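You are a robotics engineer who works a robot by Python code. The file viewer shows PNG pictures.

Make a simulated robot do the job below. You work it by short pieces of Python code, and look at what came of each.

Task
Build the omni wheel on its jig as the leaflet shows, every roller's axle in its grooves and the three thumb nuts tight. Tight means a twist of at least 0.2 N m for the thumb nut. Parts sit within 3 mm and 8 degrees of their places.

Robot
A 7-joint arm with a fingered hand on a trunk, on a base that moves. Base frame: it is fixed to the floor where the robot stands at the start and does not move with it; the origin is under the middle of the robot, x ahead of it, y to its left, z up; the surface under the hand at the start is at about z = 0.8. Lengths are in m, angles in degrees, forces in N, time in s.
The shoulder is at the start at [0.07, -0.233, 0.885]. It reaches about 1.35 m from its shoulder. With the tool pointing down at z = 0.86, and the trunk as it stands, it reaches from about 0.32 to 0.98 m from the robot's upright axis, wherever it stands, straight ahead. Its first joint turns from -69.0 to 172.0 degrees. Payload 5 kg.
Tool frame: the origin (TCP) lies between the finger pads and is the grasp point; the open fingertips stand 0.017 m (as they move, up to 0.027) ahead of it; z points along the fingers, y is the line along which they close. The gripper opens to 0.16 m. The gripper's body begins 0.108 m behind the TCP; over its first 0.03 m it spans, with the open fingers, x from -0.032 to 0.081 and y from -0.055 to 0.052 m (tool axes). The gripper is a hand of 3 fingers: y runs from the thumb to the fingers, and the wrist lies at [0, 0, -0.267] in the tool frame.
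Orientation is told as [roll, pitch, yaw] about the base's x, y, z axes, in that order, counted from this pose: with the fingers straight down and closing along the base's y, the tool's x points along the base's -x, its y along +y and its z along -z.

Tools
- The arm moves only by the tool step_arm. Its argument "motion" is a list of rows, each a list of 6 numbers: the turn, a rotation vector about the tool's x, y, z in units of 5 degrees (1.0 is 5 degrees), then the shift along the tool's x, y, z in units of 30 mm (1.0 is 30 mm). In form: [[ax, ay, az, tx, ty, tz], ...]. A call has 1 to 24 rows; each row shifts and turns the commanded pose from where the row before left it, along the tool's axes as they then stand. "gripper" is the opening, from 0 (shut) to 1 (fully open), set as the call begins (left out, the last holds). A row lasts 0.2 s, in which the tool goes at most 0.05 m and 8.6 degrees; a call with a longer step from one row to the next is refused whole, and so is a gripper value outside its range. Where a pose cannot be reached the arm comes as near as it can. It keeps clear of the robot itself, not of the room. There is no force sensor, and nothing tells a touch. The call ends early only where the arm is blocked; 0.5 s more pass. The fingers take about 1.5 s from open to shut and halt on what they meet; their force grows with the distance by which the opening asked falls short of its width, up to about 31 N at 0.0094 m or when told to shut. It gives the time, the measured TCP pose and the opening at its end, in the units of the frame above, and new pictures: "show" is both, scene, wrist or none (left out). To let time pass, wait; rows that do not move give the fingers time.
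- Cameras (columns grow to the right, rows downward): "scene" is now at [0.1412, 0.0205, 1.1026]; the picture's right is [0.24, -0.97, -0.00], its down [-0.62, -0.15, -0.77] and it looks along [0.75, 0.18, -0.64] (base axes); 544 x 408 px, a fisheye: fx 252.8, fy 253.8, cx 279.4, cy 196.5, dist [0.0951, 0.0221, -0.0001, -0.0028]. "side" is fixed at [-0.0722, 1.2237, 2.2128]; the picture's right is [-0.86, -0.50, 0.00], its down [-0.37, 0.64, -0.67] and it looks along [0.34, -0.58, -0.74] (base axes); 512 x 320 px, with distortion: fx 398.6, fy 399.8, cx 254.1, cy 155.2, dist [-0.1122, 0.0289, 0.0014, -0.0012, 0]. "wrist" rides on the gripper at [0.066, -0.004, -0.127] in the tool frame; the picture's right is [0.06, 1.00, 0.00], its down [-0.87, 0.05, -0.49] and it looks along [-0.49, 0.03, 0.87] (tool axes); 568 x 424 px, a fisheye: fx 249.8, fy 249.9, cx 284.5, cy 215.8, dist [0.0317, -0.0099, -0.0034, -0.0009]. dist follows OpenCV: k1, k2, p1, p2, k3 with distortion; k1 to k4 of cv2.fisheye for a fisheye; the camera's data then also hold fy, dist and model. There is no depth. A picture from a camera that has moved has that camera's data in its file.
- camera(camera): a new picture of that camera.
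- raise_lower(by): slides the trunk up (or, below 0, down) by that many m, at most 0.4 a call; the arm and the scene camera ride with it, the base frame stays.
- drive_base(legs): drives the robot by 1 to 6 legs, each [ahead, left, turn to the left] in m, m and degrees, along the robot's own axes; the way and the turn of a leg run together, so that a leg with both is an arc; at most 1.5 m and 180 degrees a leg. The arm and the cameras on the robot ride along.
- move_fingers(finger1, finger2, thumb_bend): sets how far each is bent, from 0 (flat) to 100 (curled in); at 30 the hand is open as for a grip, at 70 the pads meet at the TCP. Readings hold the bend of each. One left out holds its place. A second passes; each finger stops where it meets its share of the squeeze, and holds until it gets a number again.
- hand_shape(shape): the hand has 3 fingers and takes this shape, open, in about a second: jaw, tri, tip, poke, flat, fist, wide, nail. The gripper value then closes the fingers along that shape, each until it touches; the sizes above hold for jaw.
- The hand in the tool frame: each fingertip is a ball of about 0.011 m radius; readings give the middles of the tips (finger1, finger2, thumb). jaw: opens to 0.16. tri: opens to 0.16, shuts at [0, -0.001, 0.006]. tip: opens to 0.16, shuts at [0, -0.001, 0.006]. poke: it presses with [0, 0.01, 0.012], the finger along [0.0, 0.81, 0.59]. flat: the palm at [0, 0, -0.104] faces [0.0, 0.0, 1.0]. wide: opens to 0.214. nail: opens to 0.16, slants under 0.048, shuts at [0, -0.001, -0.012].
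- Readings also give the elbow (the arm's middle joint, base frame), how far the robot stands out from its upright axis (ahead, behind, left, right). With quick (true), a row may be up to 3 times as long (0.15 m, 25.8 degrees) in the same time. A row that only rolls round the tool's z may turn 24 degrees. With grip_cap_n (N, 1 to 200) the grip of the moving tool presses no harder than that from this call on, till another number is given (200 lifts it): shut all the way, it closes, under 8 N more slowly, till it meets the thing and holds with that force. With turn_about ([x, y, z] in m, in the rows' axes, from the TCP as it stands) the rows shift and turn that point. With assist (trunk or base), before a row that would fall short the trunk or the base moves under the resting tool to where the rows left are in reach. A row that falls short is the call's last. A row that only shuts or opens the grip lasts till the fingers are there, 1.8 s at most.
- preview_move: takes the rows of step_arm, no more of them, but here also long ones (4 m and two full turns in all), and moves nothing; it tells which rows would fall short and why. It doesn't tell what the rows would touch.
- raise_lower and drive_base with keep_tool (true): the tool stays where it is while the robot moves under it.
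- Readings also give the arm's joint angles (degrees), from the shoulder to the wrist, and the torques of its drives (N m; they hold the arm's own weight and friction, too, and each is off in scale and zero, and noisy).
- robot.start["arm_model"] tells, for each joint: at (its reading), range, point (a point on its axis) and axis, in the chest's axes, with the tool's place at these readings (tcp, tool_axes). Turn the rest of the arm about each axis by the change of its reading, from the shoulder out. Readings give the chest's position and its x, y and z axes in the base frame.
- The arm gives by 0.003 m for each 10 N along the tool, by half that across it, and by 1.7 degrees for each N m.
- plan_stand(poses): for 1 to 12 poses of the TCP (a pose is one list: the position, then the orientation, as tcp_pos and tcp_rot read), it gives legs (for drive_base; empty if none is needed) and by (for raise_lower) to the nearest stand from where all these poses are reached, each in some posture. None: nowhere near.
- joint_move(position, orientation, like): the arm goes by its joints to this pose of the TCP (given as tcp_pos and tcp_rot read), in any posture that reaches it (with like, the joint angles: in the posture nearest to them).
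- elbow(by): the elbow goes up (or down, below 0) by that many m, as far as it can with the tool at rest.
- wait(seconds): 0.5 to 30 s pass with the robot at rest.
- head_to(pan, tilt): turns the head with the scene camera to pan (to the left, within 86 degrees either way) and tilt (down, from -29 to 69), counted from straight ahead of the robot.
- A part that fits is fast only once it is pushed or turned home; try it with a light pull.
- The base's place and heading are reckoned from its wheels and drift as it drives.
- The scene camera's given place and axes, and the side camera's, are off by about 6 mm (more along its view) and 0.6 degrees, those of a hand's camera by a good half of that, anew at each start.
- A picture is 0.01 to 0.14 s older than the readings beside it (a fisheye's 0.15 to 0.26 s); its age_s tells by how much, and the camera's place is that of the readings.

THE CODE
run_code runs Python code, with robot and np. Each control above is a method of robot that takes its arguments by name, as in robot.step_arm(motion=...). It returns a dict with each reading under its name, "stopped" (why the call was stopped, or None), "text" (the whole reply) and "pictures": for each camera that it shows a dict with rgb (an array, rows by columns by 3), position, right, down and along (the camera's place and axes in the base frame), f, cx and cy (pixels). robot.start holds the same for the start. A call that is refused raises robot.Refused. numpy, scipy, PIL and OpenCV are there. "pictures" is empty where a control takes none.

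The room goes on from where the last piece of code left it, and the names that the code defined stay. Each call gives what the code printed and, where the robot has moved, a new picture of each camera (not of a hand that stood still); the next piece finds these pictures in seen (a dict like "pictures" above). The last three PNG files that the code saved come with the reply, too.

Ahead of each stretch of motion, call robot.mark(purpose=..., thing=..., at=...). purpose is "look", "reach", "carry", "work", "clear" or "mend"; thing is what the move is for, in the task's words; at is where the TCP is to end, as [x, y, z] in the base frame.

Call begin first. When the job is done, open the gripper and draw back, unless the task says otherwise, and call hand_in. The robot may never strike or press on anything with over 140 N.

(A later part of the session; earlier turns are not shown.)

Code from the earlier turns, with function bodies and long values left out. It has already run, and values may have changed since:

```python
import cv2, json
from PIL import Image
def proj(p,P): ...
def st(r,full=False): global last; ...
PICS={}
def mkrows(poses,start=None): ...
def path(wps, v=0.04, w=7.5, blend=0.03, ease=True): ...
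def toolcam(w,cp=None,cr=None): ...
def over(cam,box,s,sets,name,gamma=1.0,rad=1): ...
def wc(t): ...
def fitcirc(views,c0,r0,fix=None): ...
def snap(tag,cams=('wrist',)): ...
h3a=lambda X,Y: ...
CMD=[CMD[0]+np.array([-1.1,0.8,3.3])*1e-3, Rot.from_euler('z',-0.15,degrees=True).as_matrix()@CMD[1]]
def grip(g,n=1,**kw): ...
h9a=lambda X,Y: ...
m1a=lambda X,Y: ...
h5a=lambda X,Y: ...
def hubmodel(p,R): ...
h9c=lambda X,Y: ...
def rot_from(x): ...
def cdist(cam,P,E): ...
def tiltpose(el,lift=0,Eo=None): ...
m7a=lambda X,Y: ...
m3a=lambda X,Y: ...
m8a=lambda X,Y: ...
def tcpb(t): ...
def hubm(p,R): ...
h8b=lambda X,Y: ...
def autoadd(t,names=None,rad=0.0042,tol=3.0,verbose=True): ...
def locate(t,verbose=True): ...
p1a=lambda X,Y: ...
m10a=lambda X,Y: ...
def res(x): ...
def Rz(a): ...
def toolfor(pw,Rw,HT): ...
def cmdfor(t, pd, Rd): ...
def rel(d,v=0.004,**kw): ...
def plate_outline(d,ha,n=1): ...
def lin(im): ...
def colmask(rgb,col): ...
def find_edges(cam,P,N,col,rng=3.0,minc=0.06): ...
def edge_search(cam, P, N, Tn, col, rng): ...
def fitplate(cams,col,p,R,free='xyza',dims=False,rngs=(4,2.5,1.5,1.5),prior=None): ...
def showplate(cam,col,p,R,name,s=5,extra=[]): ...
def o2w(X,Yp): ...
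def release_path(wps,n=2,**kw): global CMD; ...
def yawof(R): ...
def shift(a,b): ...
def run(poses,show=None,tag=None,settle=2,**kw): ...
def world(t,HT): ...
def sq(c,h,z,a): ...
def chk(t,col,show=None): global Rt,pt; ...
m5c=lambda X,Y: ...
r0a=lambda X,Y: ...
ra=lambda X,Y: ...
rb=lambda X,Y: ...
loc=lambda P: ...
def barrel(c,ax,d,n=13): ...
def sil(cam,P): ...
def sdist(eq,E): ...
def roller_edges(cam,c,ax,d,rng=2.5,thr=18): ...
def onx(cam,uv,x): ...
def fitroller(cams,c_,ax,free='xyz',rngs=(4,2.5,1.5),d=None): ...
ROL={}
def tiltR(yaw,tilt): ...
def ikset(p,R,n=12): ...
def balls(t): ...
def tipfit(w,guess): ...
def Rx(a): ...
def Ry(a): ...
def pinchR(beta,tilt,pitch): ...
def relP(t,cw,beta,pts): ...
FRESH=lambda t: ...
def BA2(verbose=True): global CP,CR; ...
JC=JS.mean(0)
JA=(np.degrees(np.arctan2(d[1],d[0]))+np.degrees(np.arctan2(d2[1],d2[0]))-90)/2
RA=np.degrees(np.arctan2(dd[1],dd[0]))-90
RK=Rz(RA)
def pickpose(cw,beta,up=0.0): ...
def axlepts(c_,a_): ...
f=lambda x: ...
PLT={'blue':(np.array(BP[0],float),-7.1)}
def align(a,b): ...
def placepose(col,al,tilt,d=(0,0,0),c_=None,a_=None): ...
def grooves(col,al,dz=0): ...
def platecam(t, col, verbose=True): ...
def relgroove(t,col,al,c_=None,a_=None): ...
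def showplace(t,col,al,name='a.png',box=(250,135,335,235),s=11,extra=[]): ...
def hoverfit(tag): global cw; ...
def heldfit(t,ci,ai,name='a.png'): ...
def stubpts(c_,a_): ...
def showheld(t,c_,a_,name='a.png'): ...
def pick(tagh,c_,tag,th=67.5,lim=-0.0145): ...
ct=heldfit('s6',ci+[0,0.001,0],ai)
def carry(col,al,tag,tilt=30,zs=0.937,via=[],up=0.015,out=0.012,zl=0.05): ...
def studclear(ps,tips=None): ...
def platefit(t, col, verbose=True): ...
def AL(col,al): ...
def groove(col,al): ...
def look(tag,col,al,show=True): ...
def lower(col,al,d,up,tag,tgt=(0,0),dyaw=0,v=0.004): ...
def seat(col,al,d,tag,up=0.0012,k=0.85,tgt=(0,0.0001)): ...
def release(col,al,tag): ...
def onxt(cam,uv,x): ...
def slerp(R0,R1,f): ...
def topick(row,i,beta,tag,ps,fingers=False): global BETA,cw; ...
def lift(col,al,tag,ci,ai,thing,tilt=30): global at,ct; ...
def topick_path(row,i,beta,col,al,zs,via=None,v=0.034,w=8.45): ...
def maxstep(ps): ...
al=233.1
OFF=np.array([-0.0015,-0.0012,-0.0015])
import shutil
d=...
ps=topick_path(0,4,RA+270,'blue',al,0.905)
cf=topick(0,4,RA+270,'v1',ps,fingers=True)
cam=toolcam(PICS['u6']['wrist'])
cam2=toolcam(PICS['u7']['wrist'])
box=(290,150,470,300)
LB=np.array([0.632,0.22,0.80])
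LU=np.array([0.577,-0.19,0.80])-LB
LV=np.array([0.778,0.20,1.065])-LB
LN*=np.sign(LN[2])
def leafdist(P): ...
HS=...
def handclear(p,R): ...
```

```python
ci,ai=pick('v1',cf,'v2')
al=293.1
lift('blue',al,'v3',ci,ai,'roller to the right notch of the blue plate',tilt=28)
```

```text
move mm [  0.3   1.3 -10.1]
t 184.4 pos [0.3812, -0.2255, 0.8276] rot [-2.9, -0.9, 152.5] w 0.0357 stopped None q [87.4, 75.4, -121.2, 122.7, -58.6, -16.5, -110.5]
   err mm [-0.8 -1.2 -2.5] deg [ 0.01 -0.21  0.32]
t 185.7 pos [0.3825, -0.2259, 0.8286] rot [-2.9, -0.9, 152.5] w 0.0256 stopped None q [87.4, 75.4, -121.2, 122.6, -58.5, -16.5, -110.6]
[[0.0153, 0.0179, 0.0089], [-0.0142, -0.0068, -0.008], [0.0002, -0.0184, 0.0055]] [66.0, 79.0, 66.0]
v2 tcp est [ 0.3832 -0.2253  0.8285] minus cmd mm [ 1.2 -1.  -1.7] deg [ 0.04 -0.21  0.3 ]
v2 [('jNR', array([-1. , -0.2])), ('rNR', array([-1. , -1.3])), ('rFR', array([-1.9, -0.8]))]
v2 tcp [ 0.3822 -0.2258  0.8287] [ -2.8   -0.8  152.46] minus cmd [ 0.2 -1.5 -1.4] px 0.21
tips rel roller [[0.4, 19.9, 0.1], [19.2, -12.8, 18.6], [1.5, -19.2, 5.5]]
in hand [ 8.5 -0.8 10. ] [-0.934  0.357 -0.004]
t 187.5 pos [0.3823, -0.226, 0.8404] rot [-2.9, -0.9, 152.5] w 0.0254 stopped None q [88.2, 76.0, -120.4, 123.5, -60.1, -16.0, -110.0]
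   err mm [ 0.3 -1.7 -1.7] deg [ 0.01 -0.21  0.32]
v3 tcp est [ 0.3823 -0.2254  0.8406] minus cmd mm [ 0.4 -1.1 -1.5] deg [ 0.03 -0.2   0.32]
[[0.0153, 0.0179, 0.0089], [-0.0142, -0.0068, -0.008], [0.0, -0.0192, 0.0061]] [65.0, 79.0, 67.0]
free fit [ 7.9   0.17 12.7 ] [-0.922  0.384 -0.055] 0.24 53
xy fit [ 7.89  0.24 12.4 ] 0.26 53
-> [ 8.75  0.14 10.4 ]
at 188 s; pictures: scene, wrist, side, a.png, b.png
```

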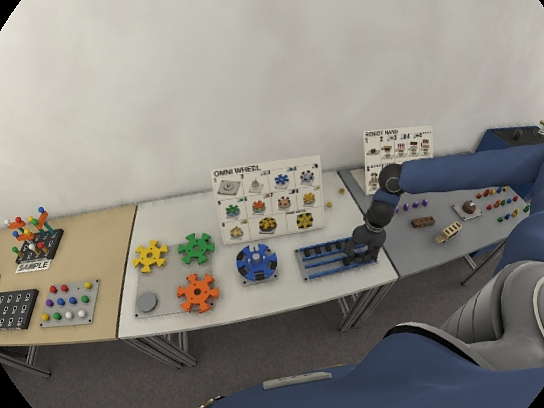

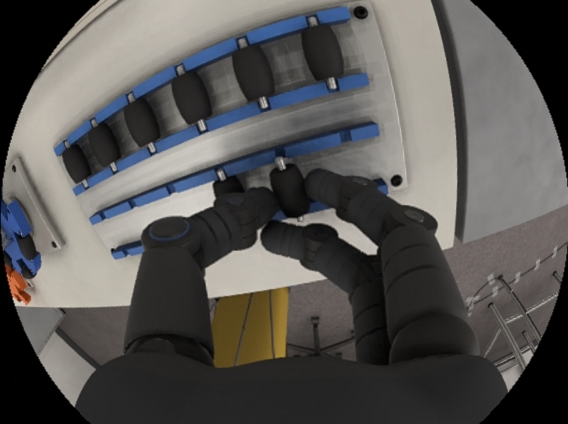

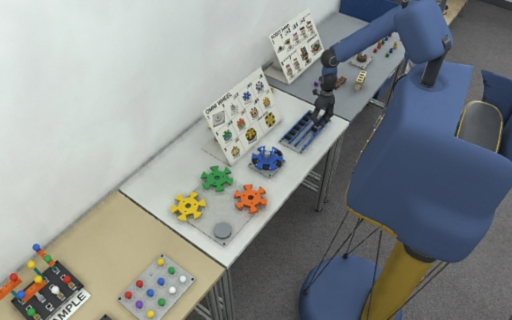

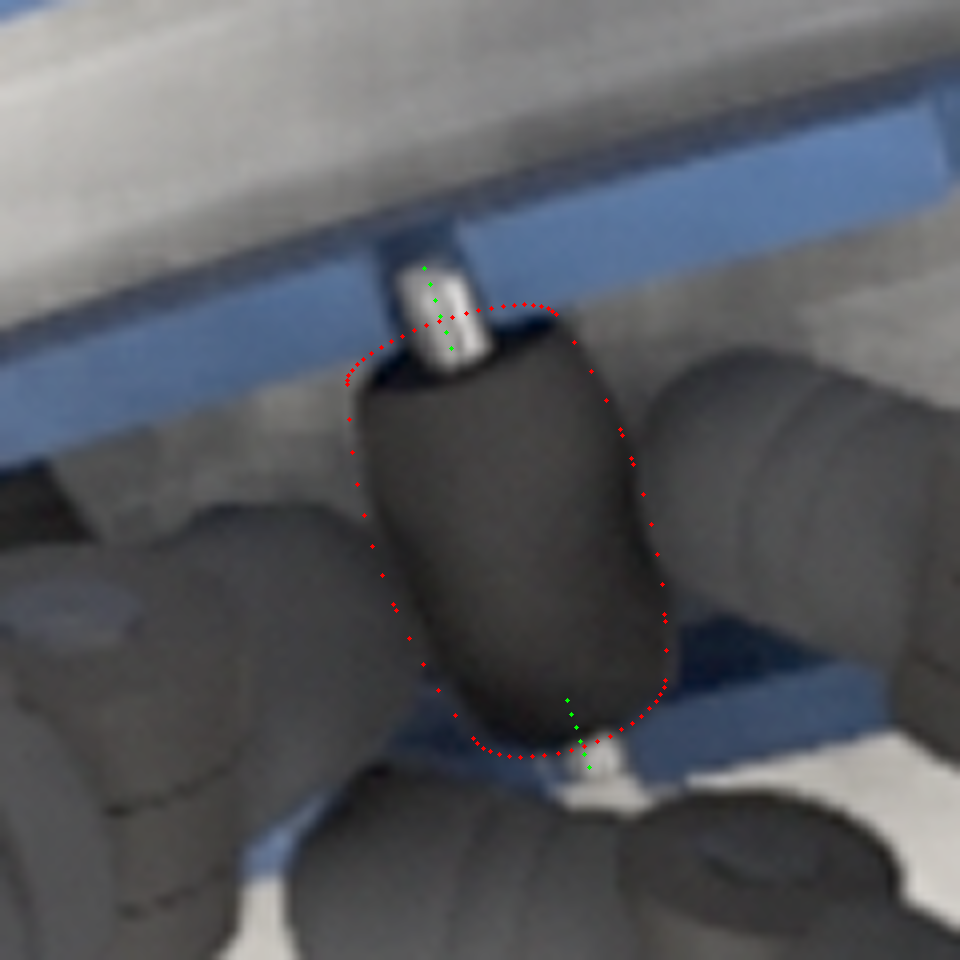

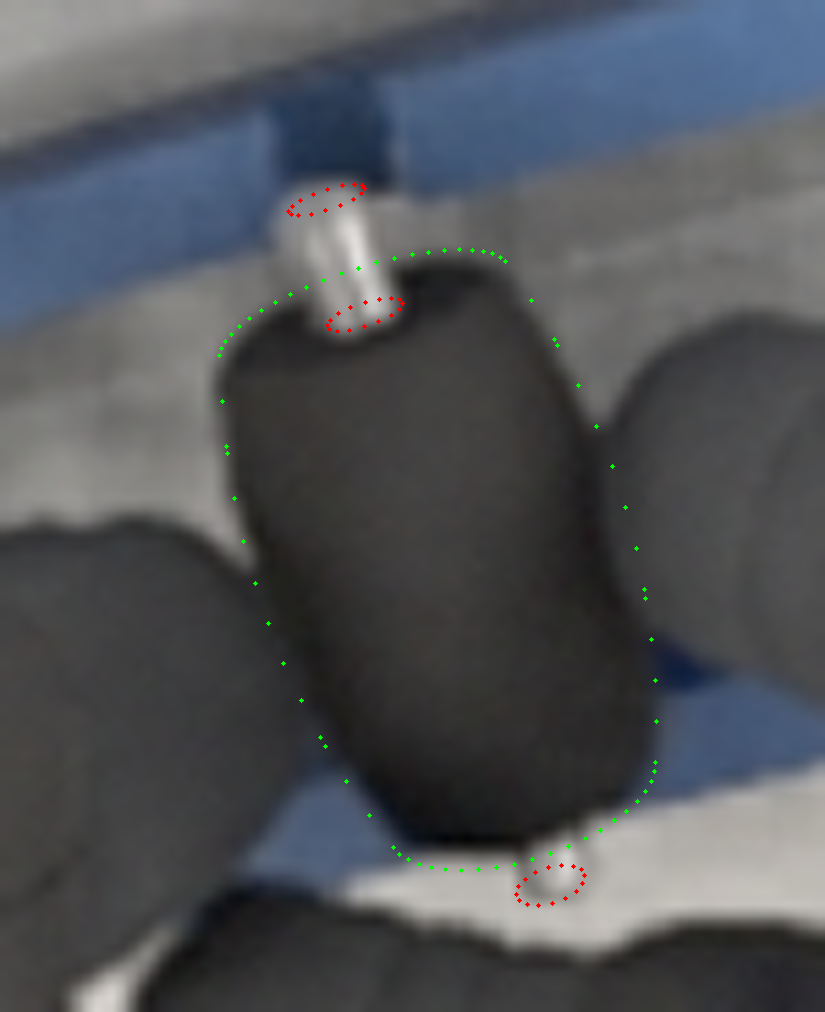

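```python
at=np.array([-0.9275,0.374,-0.01]); at/=np.linalg.norm(at)
ps=carry('blue',al,'v4',tilt=28,zs=0.905,out=0.015,zl=0.03); print(len(ps),studclear(ps),maxstep(ps),min(handclear(p,R).min() for p,R in ps))
tx=robot.preview_move(motion=mkrows(ps))['text']; print(tx); assert 'every row is in reach' in tx
run(ps,tag='v4'); d,a=look('v4','blue',al)
```

```text
15 [309 300 274 248 222 195 170 144 119  95  73  54  41  31  26] [ 3.3 27. ] 53
every row is in reach
fingertips at the last pose, as now bent (base frame): [[0.53, 0.05, 0.856], [0.504, 0.064, 0.886], [0.517, 0.082, 0.876]]
t 191.0 pos [0.5181, 0.0625, 0.8732] rot [-26.2, -9.6, -176.4] w 0.0254 stopped None q [85.7, 50.1, -113.2, 109.6, -49.9, 11.3, -123.9]
   err mm [-1.2 -0.5 -1.7] deg [-0.21 -0.05  0.21]
v4 tcp est [0.5178 0.0629 0.873 ] minus cmd mm [-1.4 -0.2 -1.9] deg [-0.22 -0.04  0.25]
v4 tcp-cmd [-2.4 -0.5 -2.2] plate d [-1.16  0.19] ang -6.77 n 78 med px 0.15
v4 roller - groove (out, along, up) mm [-0.79  0.04 14.23] yaw 0.27 pitch -0.2
[[0.0153, 0.0179, 0.0089], [-0.0142, -0.0068, -0.008], [0.0, -0.0192, 0.0061]]
at 191 s; pictures: scene, wrist, side, a.png
```

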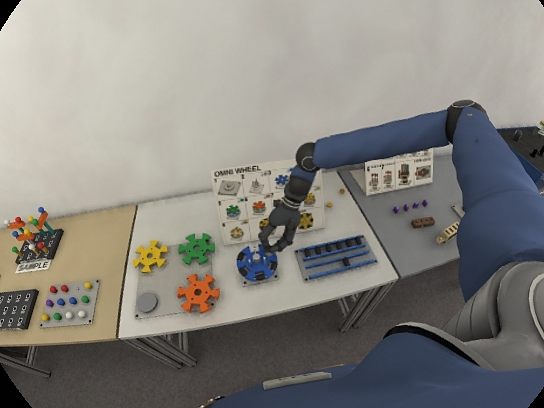

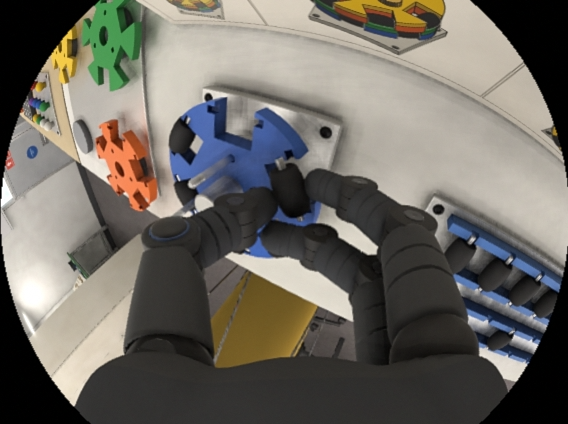

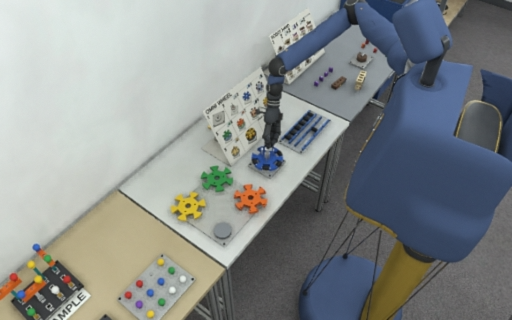

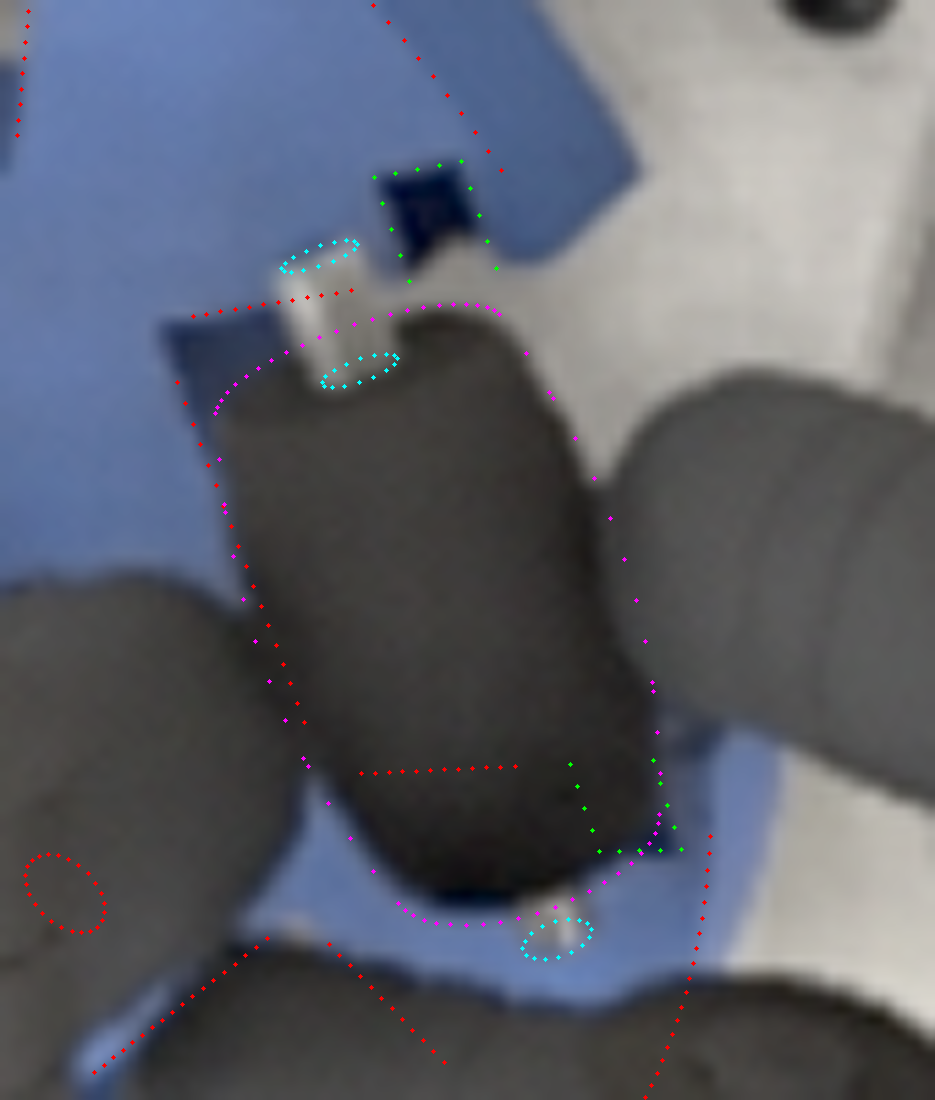

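```python
d,a=lower('blue',al,d,0.0070,'v5',tgt=(0.0,0.0001),dyaw=-0.15); shutil.copy('a.png','b.png')
if np.abs(d[:2]).max()<0.0013: d,a=seat('blue',al,d,'v6',k=0.6,tgt=(0.0,0.0001))
```

```text
t 192.1 pos [0.5174, 0.062, 0.8661] rot [-26.2, -9.6, -176.4] w 0.0253 stopped None q [85.1, 50.0, -113.3, 109.1, -49.5, 11.1, -124.4]
   err mm [-2.2 -0.3 -1.6] deg [-0.21 -0.05  0.36]
v5 tcp est [0.5175 0.0623 0.8665] minus cmd mm [-2.1 -0.  -1.1] deg [-0.19 -0.01  0.38]
v5 tcp-cmd [-2.  -1.  -1.7] plate d [-1.13 -0.01] ang -6.49 n 79 med px 0.12
v5 roller - groove (out, along, up) mm [0.39 0.02 7.53] yaw -0.03 pitch -0.06
[[0.0153, 0.0179, 0.0089], [-0.0142, -0.0068, -0.008], [0.0, -0.0192, 0.0061]]
t 193.2 pos [0.519, 0.0625, 0.859] rot [-26.2, -9.6, -176.4] w 0.0253 stopped None q [84.7, 49.8, -113.4, 108.7, -49.2, 10.9, -124.7]
   err mm [-0.6 -0.1 -2.3] deg [-0.21 -0.05  0.36]
v6 tcp est [0.5189 0.0629 0.8602] minus cmd mm [-0.7  0.4 -1.1] deg [-0.2  -0.04  0.37]
v6 tcp-cmd [-1.8 -1.  -1.2] plate d [-1.01  0.07] ang -6.41 n 73 med px 0.17
v6 roller - groove (out, along, up) mm [0.25 0.08 1.68] yaw -0.12 pitch -0.07
[[0.0153, 0.0179, 0.0089], [-0.0142, -0.0068, -0.008], [0.0, -0.0192, 0.0061]]
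at 193 s; pictures: scene, wrist, side, b.png, a.png
```

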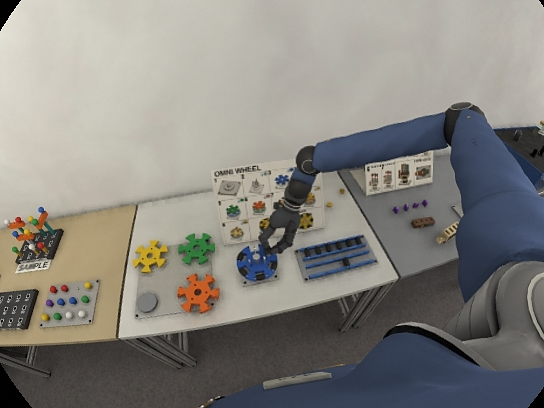

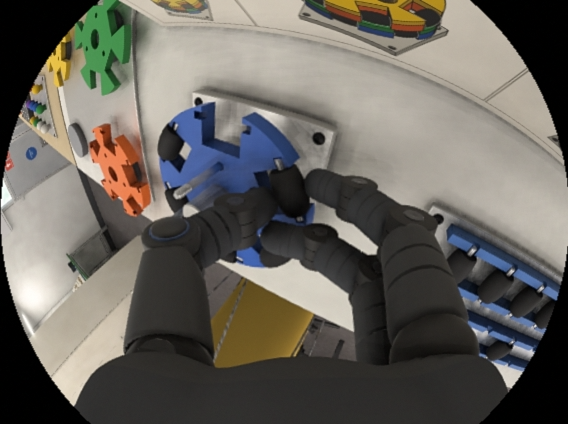

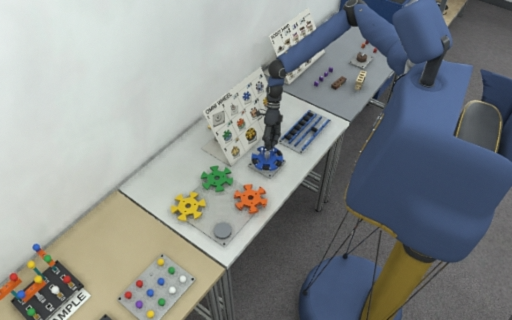

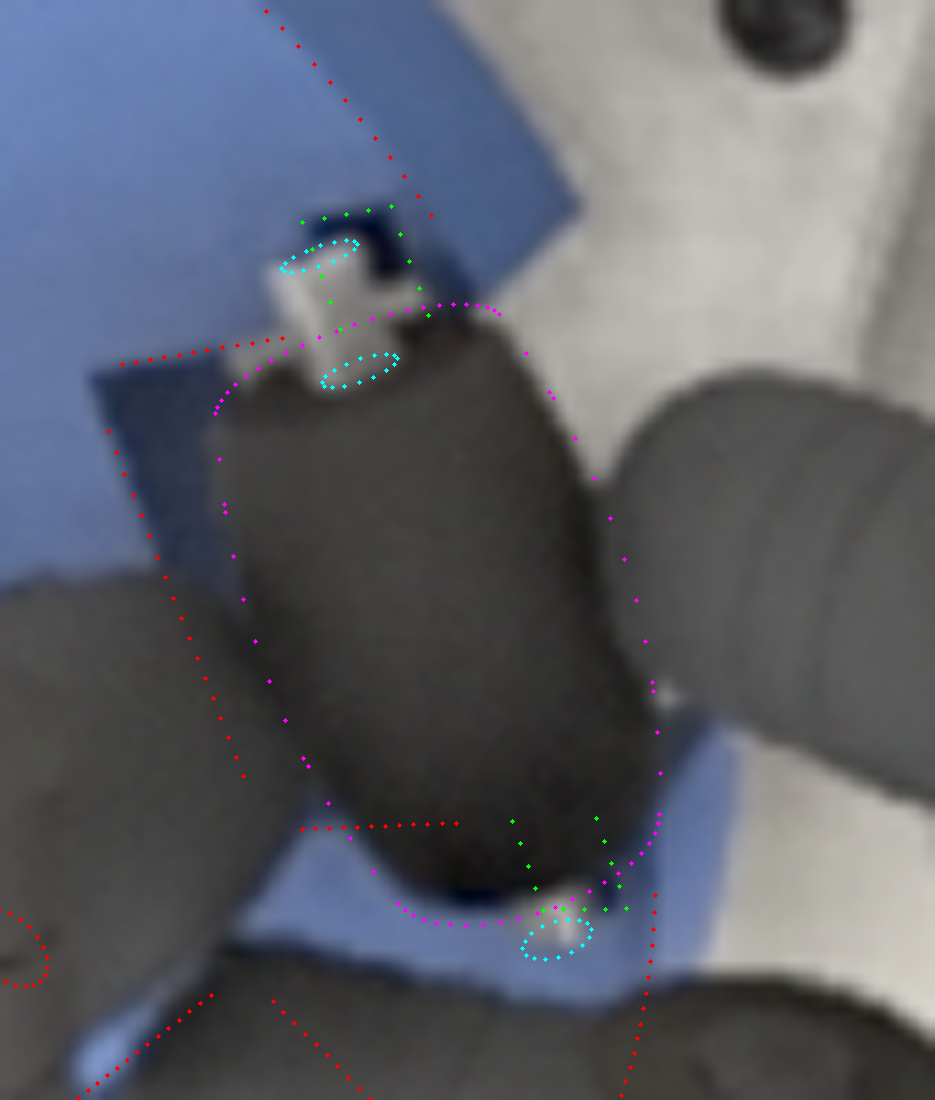

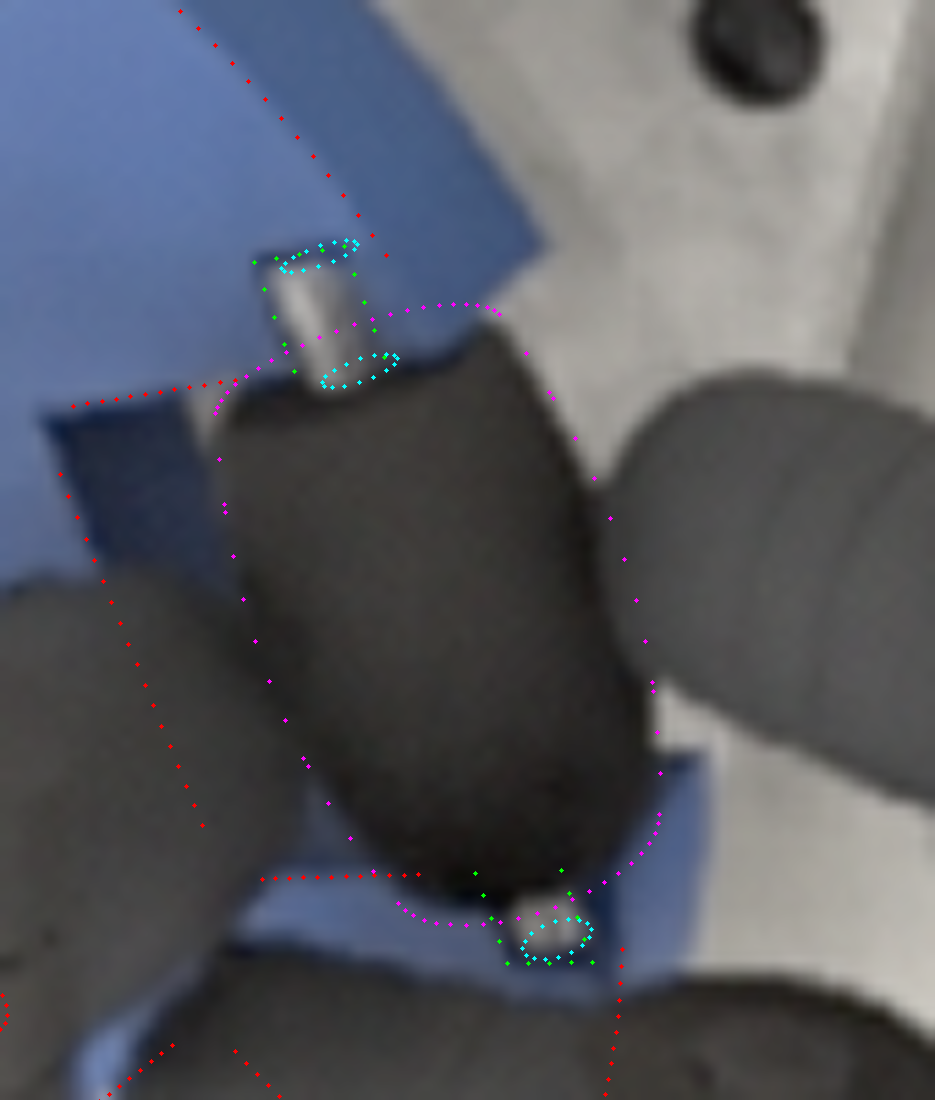

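```python
def release(col,al,tag,f1=62,th=None):
    robot.mark(purpose='clear',thing='roller set in its grooves',at=[float(v) for v in CMD[0]+OFF+[0,0,0.06]])
    st(robot.move_fingers(finger1=f1,**({'thumb_bend':th} if th else {}))); snap(tag); return look(tag,col,al)
release('blue',al,'v7',th=65.3); print(last['bend'])
# rectify the leaflet's face in several views
eu=LU/np.linalg.norm(LU); ev=np.cross(LN,eu); ev*=np.sign(ev[2])
def leafview(cam,u0=-0.01,u1=0.30,v0=-0.02,v1=0.16,res=0.0004,off=0):
    us=np.arange(u0,u1,res); vs=np.arange(v1,v0,-res); U,V=np.meshgrid(us,vs)
    P=LB+off*LN+U.reshape(-1,1)*eu+V.reshape(-1,1)*ev; uv=proj(cam,P).astype(np.float32)
    return cv2.remap(cam['rgb'],uv[:,0].reshape(U.shape),uv[:,1].reshape(U.shape),cv2.INTER_CUBIC)
ims=[leafview(wc(t)) for t in ('q1','t4','u4','v4')]
Image.fromarray(np.vstack([np.hstack(ims[:2]),np.hstack(ims[2:])])).save('b.png')
```

```text
t 194.5 pos [0.5189, 0.0626, 0.859] rot [-26.2, -9.6, -176.4] w 0.0354 stopped None q [84.7, 49.8, -113.4, 108.8, -49.2, 10.8, -124.6]
v7 tcp est [0.5188 0.063  0.8602] minus cmd mm [-0.8  0.5 -1.1] deg [-0.21 -0.04  0.37]
v7 tcp-cmd [-1.9 -0.8 -1.3] plate d [-0.99  0.02] ang -6.35 n 81 med px 0.15
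v7 roller - groove (out, along, up) mm [0.02 0.   1.59] yaw -0.17 pitch -0.07
[[0.0141, 0.0261, 0.0059], [-0.0142, -0.0068, -0.008], [-0.0001, -0.0224, 0.0054]]
[62.0, 79.0, 65.0]
at 194 s; pictures: scene, wrist, side, a.png, b.png
```

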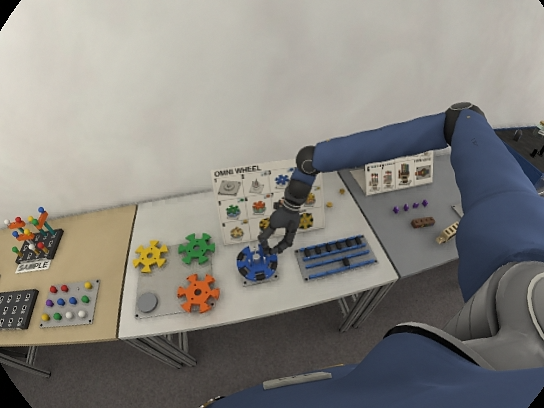

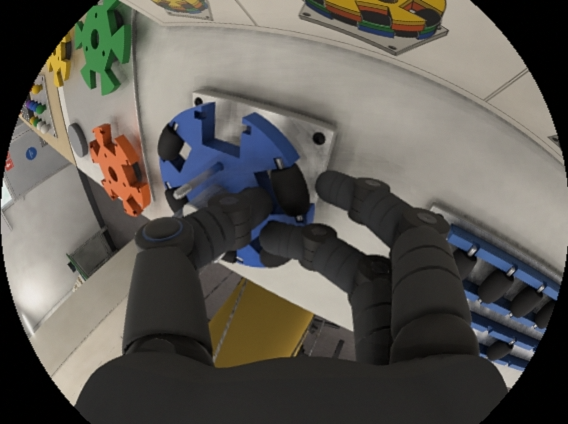

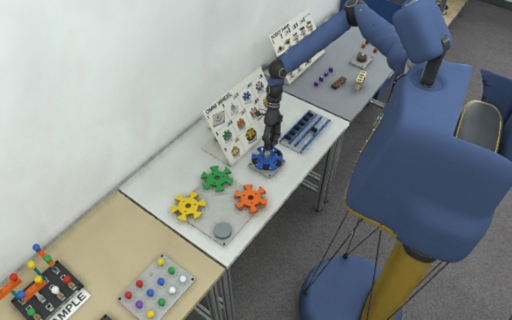

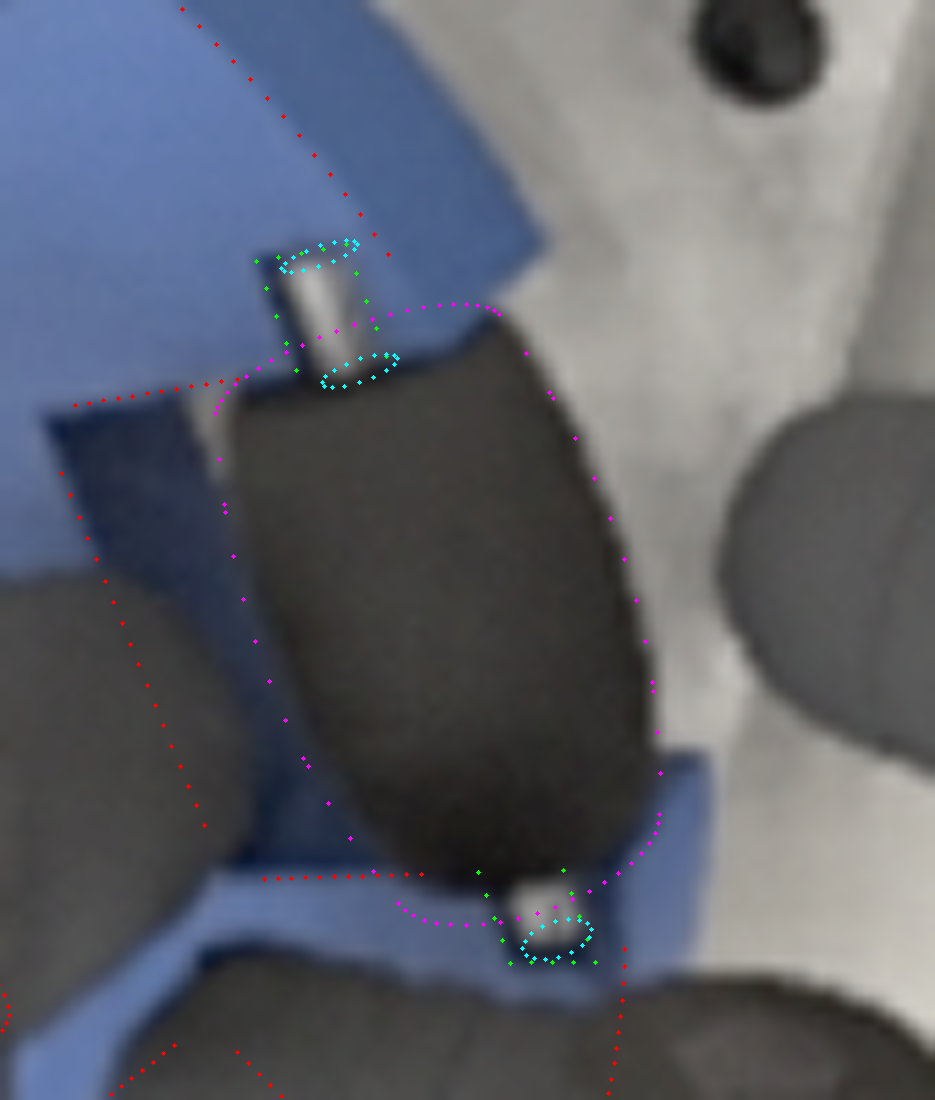

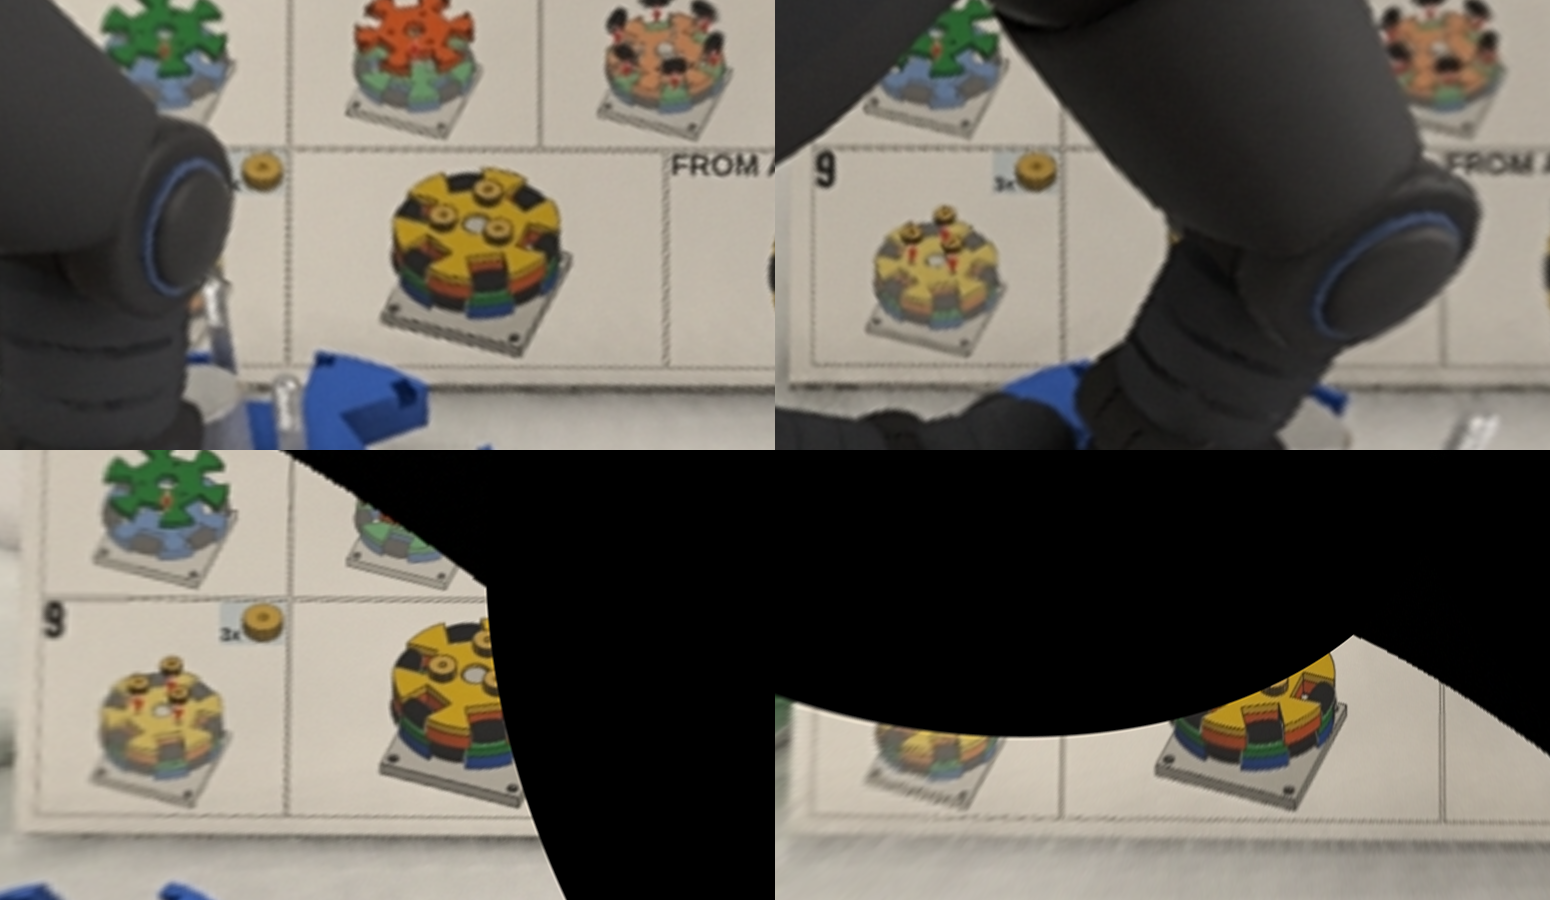

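```python
def cylclear(p,R,c,hw,r):
    n=R.T@LN; return (p+R@np.array(c)-LB)@LN-0.001-abs(n[0])*hw-np.hypot(n[1],n[2])*r
def placepose(col,al,tilt,d=(0,0,0),c_=None,a_=None):
    c_=ct if c_ is None else c_; a_=at if a_ is None else a_
    pit=np.degrees(np.arcsin(-a_[2]*np.sign(-a_[0])))*0
    g,B=groove(col,al); R=pinchR(al,tilt,0); aw=R@a_; t_=B[:,1]*np.sign(aw@B[:,1]); R=align(aw,t_)@R
    return g+B@np.array(d,float)-R@c_,R
c0=np.array([0.008,0.0007,0.0102])
for tl in (18,20,22,24):
  for pit in (-12,0,12):
    Rk=pinchR(RA+270,3,pit); a0=Rk.T@RK[:,0]; a0*=-np.sign(a0[0])
    p,R=placepose('blue',353.3,tl,(0,0,0.002),c0,a0); qs=ikset(p,R)
    g,B=groove('blue',353.3); th=(p+R@np.array([0,-0.0182,0.005])-g)@B
    print(tl,pit,'knuckle closed/open',[round(cylclear(p,R,(0.015,y,z),0.011,0.012)*1e3,1) for y,z in ((0.0547,-0.0455),(0.0572,-0.0475),(0.0598,-0.0495))],'thumb-edge',round(np.hypot(th[0]+0.022,th[2]-0.003)*1e3-11.8,1),'rest',handclear(p,R)[[4,6,7,8,9,10]],'J5:J7',[(round(q[4]),round(q[6])) for q in qs[::2]])
```

```text
18 -12 knuckle closed/open [np.float64(15.4), np.float64(13.5), np.float64(11.6)] thumb-edge -0.7 rest [40 48 55 32 67 75] J5:J7 [(-82, -176), (-70, -172), (-58, -167)]
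18 0 knuckle closed/open [np.float64(15.1), np.float64(13.2), np.float64(11.2)] thumb-edge -0.7 rest [39 48 57 34 66 74] J5:J7 [(-82, -180), (-70, -176), (-58, -172), (-46, -167)]
18 12 knuckle closed/open [np.float64(14.3), np.float64(12.4), np.float64(10.3)] thumb-edge -1.0 rest [38 46 58 33 64 71] J5:J7 [(-82, 175), (-70, 178), (-58, -177), (-46, -172), (-34, -167)]
20 -12 knuckle closed/open [np.float64(13.2), np.float64(11.2), np.float64(9.1)] thumb-edge -0.0 rest [35 43 50 27 60 65] J5:J7 [(-82, -177), (-70, -174), (-58, -169)]
20 0 knuckle closed/open [np.float64(12.9), np.float64(10.8), np.float64(8.8)] thumb-edge -0.0 rest [35 43 52 28 59 65] J5:J7 [(-82, 179), (-70, -177), (-58, -173), (-46, -167)]
20 12 knuckle closed/open [np.float64(12.2), np.float64(10.1), np.float64(8.0)] thumb-edge -0.2 rest [34 41 53 28 57 62] J5:J7 [(-82, 175), (-70, 178), (-58, -178), (-46, -173), (-34, -167)]
22 -12 knuckle closed/open [np.float64(11.0), np.float64(8.9), np.float64(6.7)] thumb-edge 0.7 rest [31 38 45 23 52 56] J5:J7 [(-82, -179), (-70, -175), (-58, -170)]
22 0 knuckle closed/open [np.float64(10.7), np.float64(8.6), np.float64(6.4)] thumb-edge 0.7 rest [30 37 46 23 52 55] J5:J7 [(-82, 178), (-70, -178), (-58, -173), (-46, -168)]
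22 12 knuckle closed/open [np.float64(10.1), np.float64(8.0), np.float64(5.7)] thumb-edge 0.5 rest [29 36 47 23 50 53] J5:J7 [(-82, 174), (-70, 178), (-58, -178), (-46, -173), (-34, -167)]
24 -12 knuckle closed/open [np.float64(8.8), np.float64(6.7), np.float64(4.4)] thumb-edge 1.4 rest [27 33 40 18 45 46] J5:J7 [(-82, 179), (-70, -176), (-58, -171)]
24 0 knuckle closed/open [np.float64(8.5), np.float64(6.4), np.float64(4.1)] thumb-edge 1.4 rest [26 32 41 18 45 45] J5:J7 [(-82, 177), (-70, -179), (-58, -174), (-46, -169)]
24 12 knuckle closed/open [np.float64(8.0), np.float64(5.8), np.float64(3.6)] thumb-edge 1.2 rest [25 31 41 18 43 44] J5:J7 [(-82, 173), (-70, 177), (-58, -178), (-46, -173), (-34, -167)]
at 194 s; pictures: none, as the robot has not moved
```

```python
def sub(ps,n): return [ps[int(round(i))] for i in np.linspace(len(ps)/n-1,len(ps)-1,n)]
save=[CMD[0].copy(),CMD[1].copy()]
for pit in (0,-8):
  for extra in (0,4,8,12):
    CMD=[save[0].copy(),save[1].copy()]
    Rk=pinchR(RA+270,3,pit); a0=Rk.T@RK[:,0]; a0*=-np.sign(a0[0]); pk=ROL[0,3]-Rk@c0
    ps1=path([(CMD[0]+[0,0,0.045],CMD[1]),(pk+[0,0,0.06],Rk),(pk,Rk)])
    CMD=[pk,Rk]; p,R=placepose('blue',353.3,22,(0,0,0.002),c0,a0); R=Rz(extra)@R
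    ps2=path([(pk+[0,0,0.06],Rk),(p+[0.005,0,0.07],R),(p,R)])
    CMD=[save[0].copy(),save[1].copy()]
    r_=robot.preview_move(motion=mkrows(sub(ps1,8)+sub(ps2,16))); print(pit,extra,r_['text'][:400].replace('\n',' | '))
print([k for k in r_ if k!='pictures'])
```

```text
0 0 every row is in reach | fingertips at the last pose, as now bent (base frame): [[0.586, 0.112, 0.842], [0.551, 0.1, 0.871], [0.54, 0.12, 0.862]]
0 4 every row is in reach | fingertips at the last pose, as now bent (base frame): [[0.586, 0.114, 0.842], [0.552, 0.099, 0.87], [0.54, 0.119, 0.861]]
0 8 every row is in reach | fingertips at the last pose, as now bent (base frame): [[0.585, 0.116, 0.842], [0.552, 0.099, 0.871], [0.539, 0.118, 0.862]]
0 12 would fall short: row 22, 23, 24 (row 22: joint 3, 7 at its end (1 is at the shoulder); short by 0.008 m and 3.0 degrees; another posture of the arm reaches the last pose; with assist the robot looks for a place from which the rows are in reach) | fingertips at the last pose, as now bent (base frame): [[0.585, 0.117, 0.842], [0.553, 0.098, 0.87], [0.539, 0.116, 0.861]]
-8 0 every row is in reach | fingertips at the last pose, as now bent (base frame): [[0.586, 0.113, 0.843], [0.552, 0.103, 0.873], [0.54, 0.121, 0.862]]
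-8 4 every row is in reach | fingertips at the last pose, as now bent (base frame): [[0.586, 0.115, 0.842], [0.553, 0.102, 0.873], [0.54, 0.12, 0.861]]
-8 8 every row is in reach | fingertips at the last pose, as now bent (base frame): [[0.586, 0.116, 0.842], [0.554, 0.102, 0.873], [0.539, 0.118, 0.862]]
-8 12 would fall short: row 22, 23, 24 (row 22: joint 3, 7 at its end (1 is at the shoulder); short by 0.008 m and 3.0 degrees; another posture of the arm reaches the last pose; with assist the robot looks for a place from which the rows are in reach) | fingertips at the last pose, as now bent (base frame): [[0.585, 0.118, 0.842], [0.554, 0.101, 0.873], [0.539, 0.117, 0.861]]
['stopped', 'text', 'would fall short', 'fingertips at the last pose, as now bent (base frame)']
at 194 s; pictures: scene, wrist, side
```

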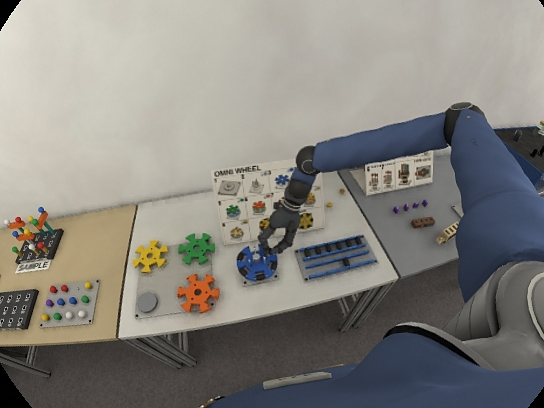

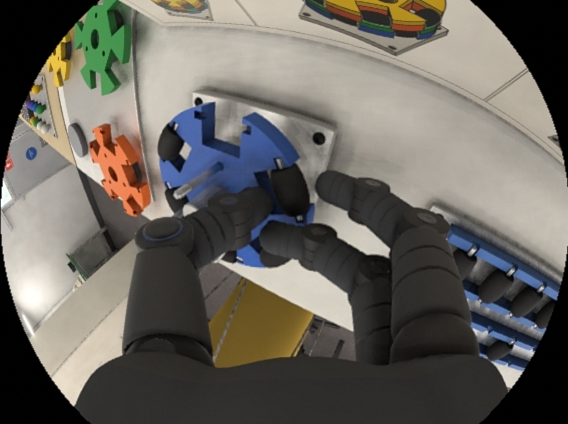

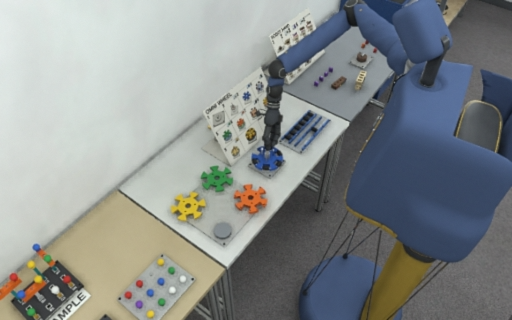

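```python
T0=np.array([0,-0.0184,0.005]);T1=np.array([0,-0.0297,-0.0165]);T2=np.array([0,-0.0573,-0.0487])
def thumbstud(p,R,k=0,ztip=0.8945):
    s=np.c_[np.tile(JC[:2]+0.03*Rz(JA+120*k)[:2,0],(30,1)),np.linspace(0.85,ztip,30)]; q=(s-p)@R
    def seg(a,b):
        t=np.clip((q-a)@(b-a)/((b-a)@(b-a)),0,1); return np.linalg.norm(q-a-t[:,None]*(b-a),axis=1).min()
    e=q-T1; cyl=np.hypot(np.maximum(np.abs(e[:,0])-0.0115,0),np.maximum(np.hypot(e[:,1],e[:,2])-0.0115,0)).min()
    return np.round(np.array([seg(T0,T1)-0.0118,cyl,seg(T1,T2)-0.012])*1e3-2.5,1)
print('check, as placed at 113:',thumbstud(*tcpb('t6'),k=1))
for tl in (22,24,26):
  for pit in (0,-10,-15,-20):
    Rk=pinchR(RA+270,3,pit); a0=Rk.T@RK[:,0]; a0*=-np.sign(a0[0])
    p,R=placepose('blue',353.3,tl,(0,0,0.002),c0,a0)
    g,B=groove('blue',353.3); th=(p+R@T0-g)@B
    print(tl,pit,'knuckle',[float(round(cylclear(p,R,(0.015,y,z),0.011,0.012)*1e3,1)) for y,z in ((0.0547,-0.0455),(0.0572,-0.0475))],'thumb-edge',round(np.hypot(th[0]+0.022,th[2]-0.003)*1e3-11.8,1),'stud',thumbstud(p,R),'rest',handclear(p,R)[[4,6,7,8,9,10]])
```

```text
check, as placed at 113: [3.6 2.6 5.2]
22 0 knuckle [10.7, 8.6] thumb-edge 0.7 stud [ 0.3 -1.9 -1.7] rest [30 37 46 23 52 55]
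22 -10 knuckle [10.9, 8.9] thumb-edge 0.7 stud [ 1.1 -2.5  1.3] rest [31 38 45 23 52 56]
22 -15 knuckle [11.0, 8.9] thumb-edge 0.7 stud [ 1.3 -1.6  2.5] rest [31 38 45 22 52 56]
22 -20 knuckle [11.0, 8.9] thumb-edge 0.6 stud [ 1.4 -0.5  3.6] rest [31 38 44 22 52 55]
24 0 knuckle [8.5, 6.4] thumb-edge 1.4 stud [ 1.5 -0.6 -0.1] rest [26 32 41 18 45 45]
24 -10 knuckle [8.8, 6.6] thumb-edge 1.4 stud [ 1.9 -1.5  2.4] rest [27 33 41 18 45 46]
24 -15 knuckle [8.8, 6.7] thumb-edge 1.4 stud [ 1.9 -0.8  3.5] rest [27 33 40 18 45 46]
24 -20 knuckle [8.9, 6.7] thumb-edge 1.3 stud [1.9 0.2 4.5] rest [27 33 40 17 45 46]
26 0 knuckle [6.4, 4.2] thumb-edge 2.2 stud [2.5 0.6 1.4] rest [22 27 36 13 37 36]
26 -10 knuckle [6.7, 4.5] thumb-edge 2.2 stud [ 2.5 -0.2  3.6] rest [22 28 36 13 38 37]
26 -15 knuckle [6.8, 4.6] thumb-edge 2.1 stud [2.5 0.3 4.5] rest [22 28 36 13 38 37]
26 -20 knuckle [6.8, 4.6] thumb-edge 2.0 stud [2.5 1.1 5.4] rest [23 28 35 13 38 37]
at 194 s; pictures: none, as the robot has not moved
```

```python
ps=topick_path(0,3,RA+270,'blue',al,0.905)
print(len(ps),studclear(ps),maxstep(ps),min(handclear(p,R).min() for p,R in ps))
cf=topick(0,3,RA+270,'w1',ps)
```

```text
13 [ 25  26  31  46  71 101 132 165 197 230 258 264 264] [ 4.6 33.7] 48
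13 rows
t 197.7 pos [0.3858, -0.1831, 0.839] rot [-2.8, -0.7, 152.7] w 0.036 stopped None q [88.0, 71.5, -121.2, 125.1, -59.8, -17.7, -104.4]
   err mm [-0.9 -0.1 -1.3] deg [-0.18 -0.34  0.52]
w1 tcp est [ 0.386  -0.1834  0.8394] minus cmd mm [-0.7 -0.5 -0.9] deg [-0.11 -0.28  0.57]
[[0.0141, 0.0261, 0.0059], [-0.0142, -0.0068, -0.008], [-0.0001, -0.0224, 0.0054]] [62.0, 79.0, 65.0]
w1 [('jNR', array([-0.2,  0.9]))]
w1 tcp [ 0.3864 -0.1838  0.8387] [ -2.8   -0.77 152.7 ] minus cmd [-0.3 -0.8 -1.6] px 0.03
roller [0.8 1.  0. ] 0.3 62
tips rel roller [[5.9, 28.7, 12.7], [20.8, -11.4, 28.6], [2.1, -21.6, 15.8]]
at 198 s; pictures: scene, wrist, side, a.png
```

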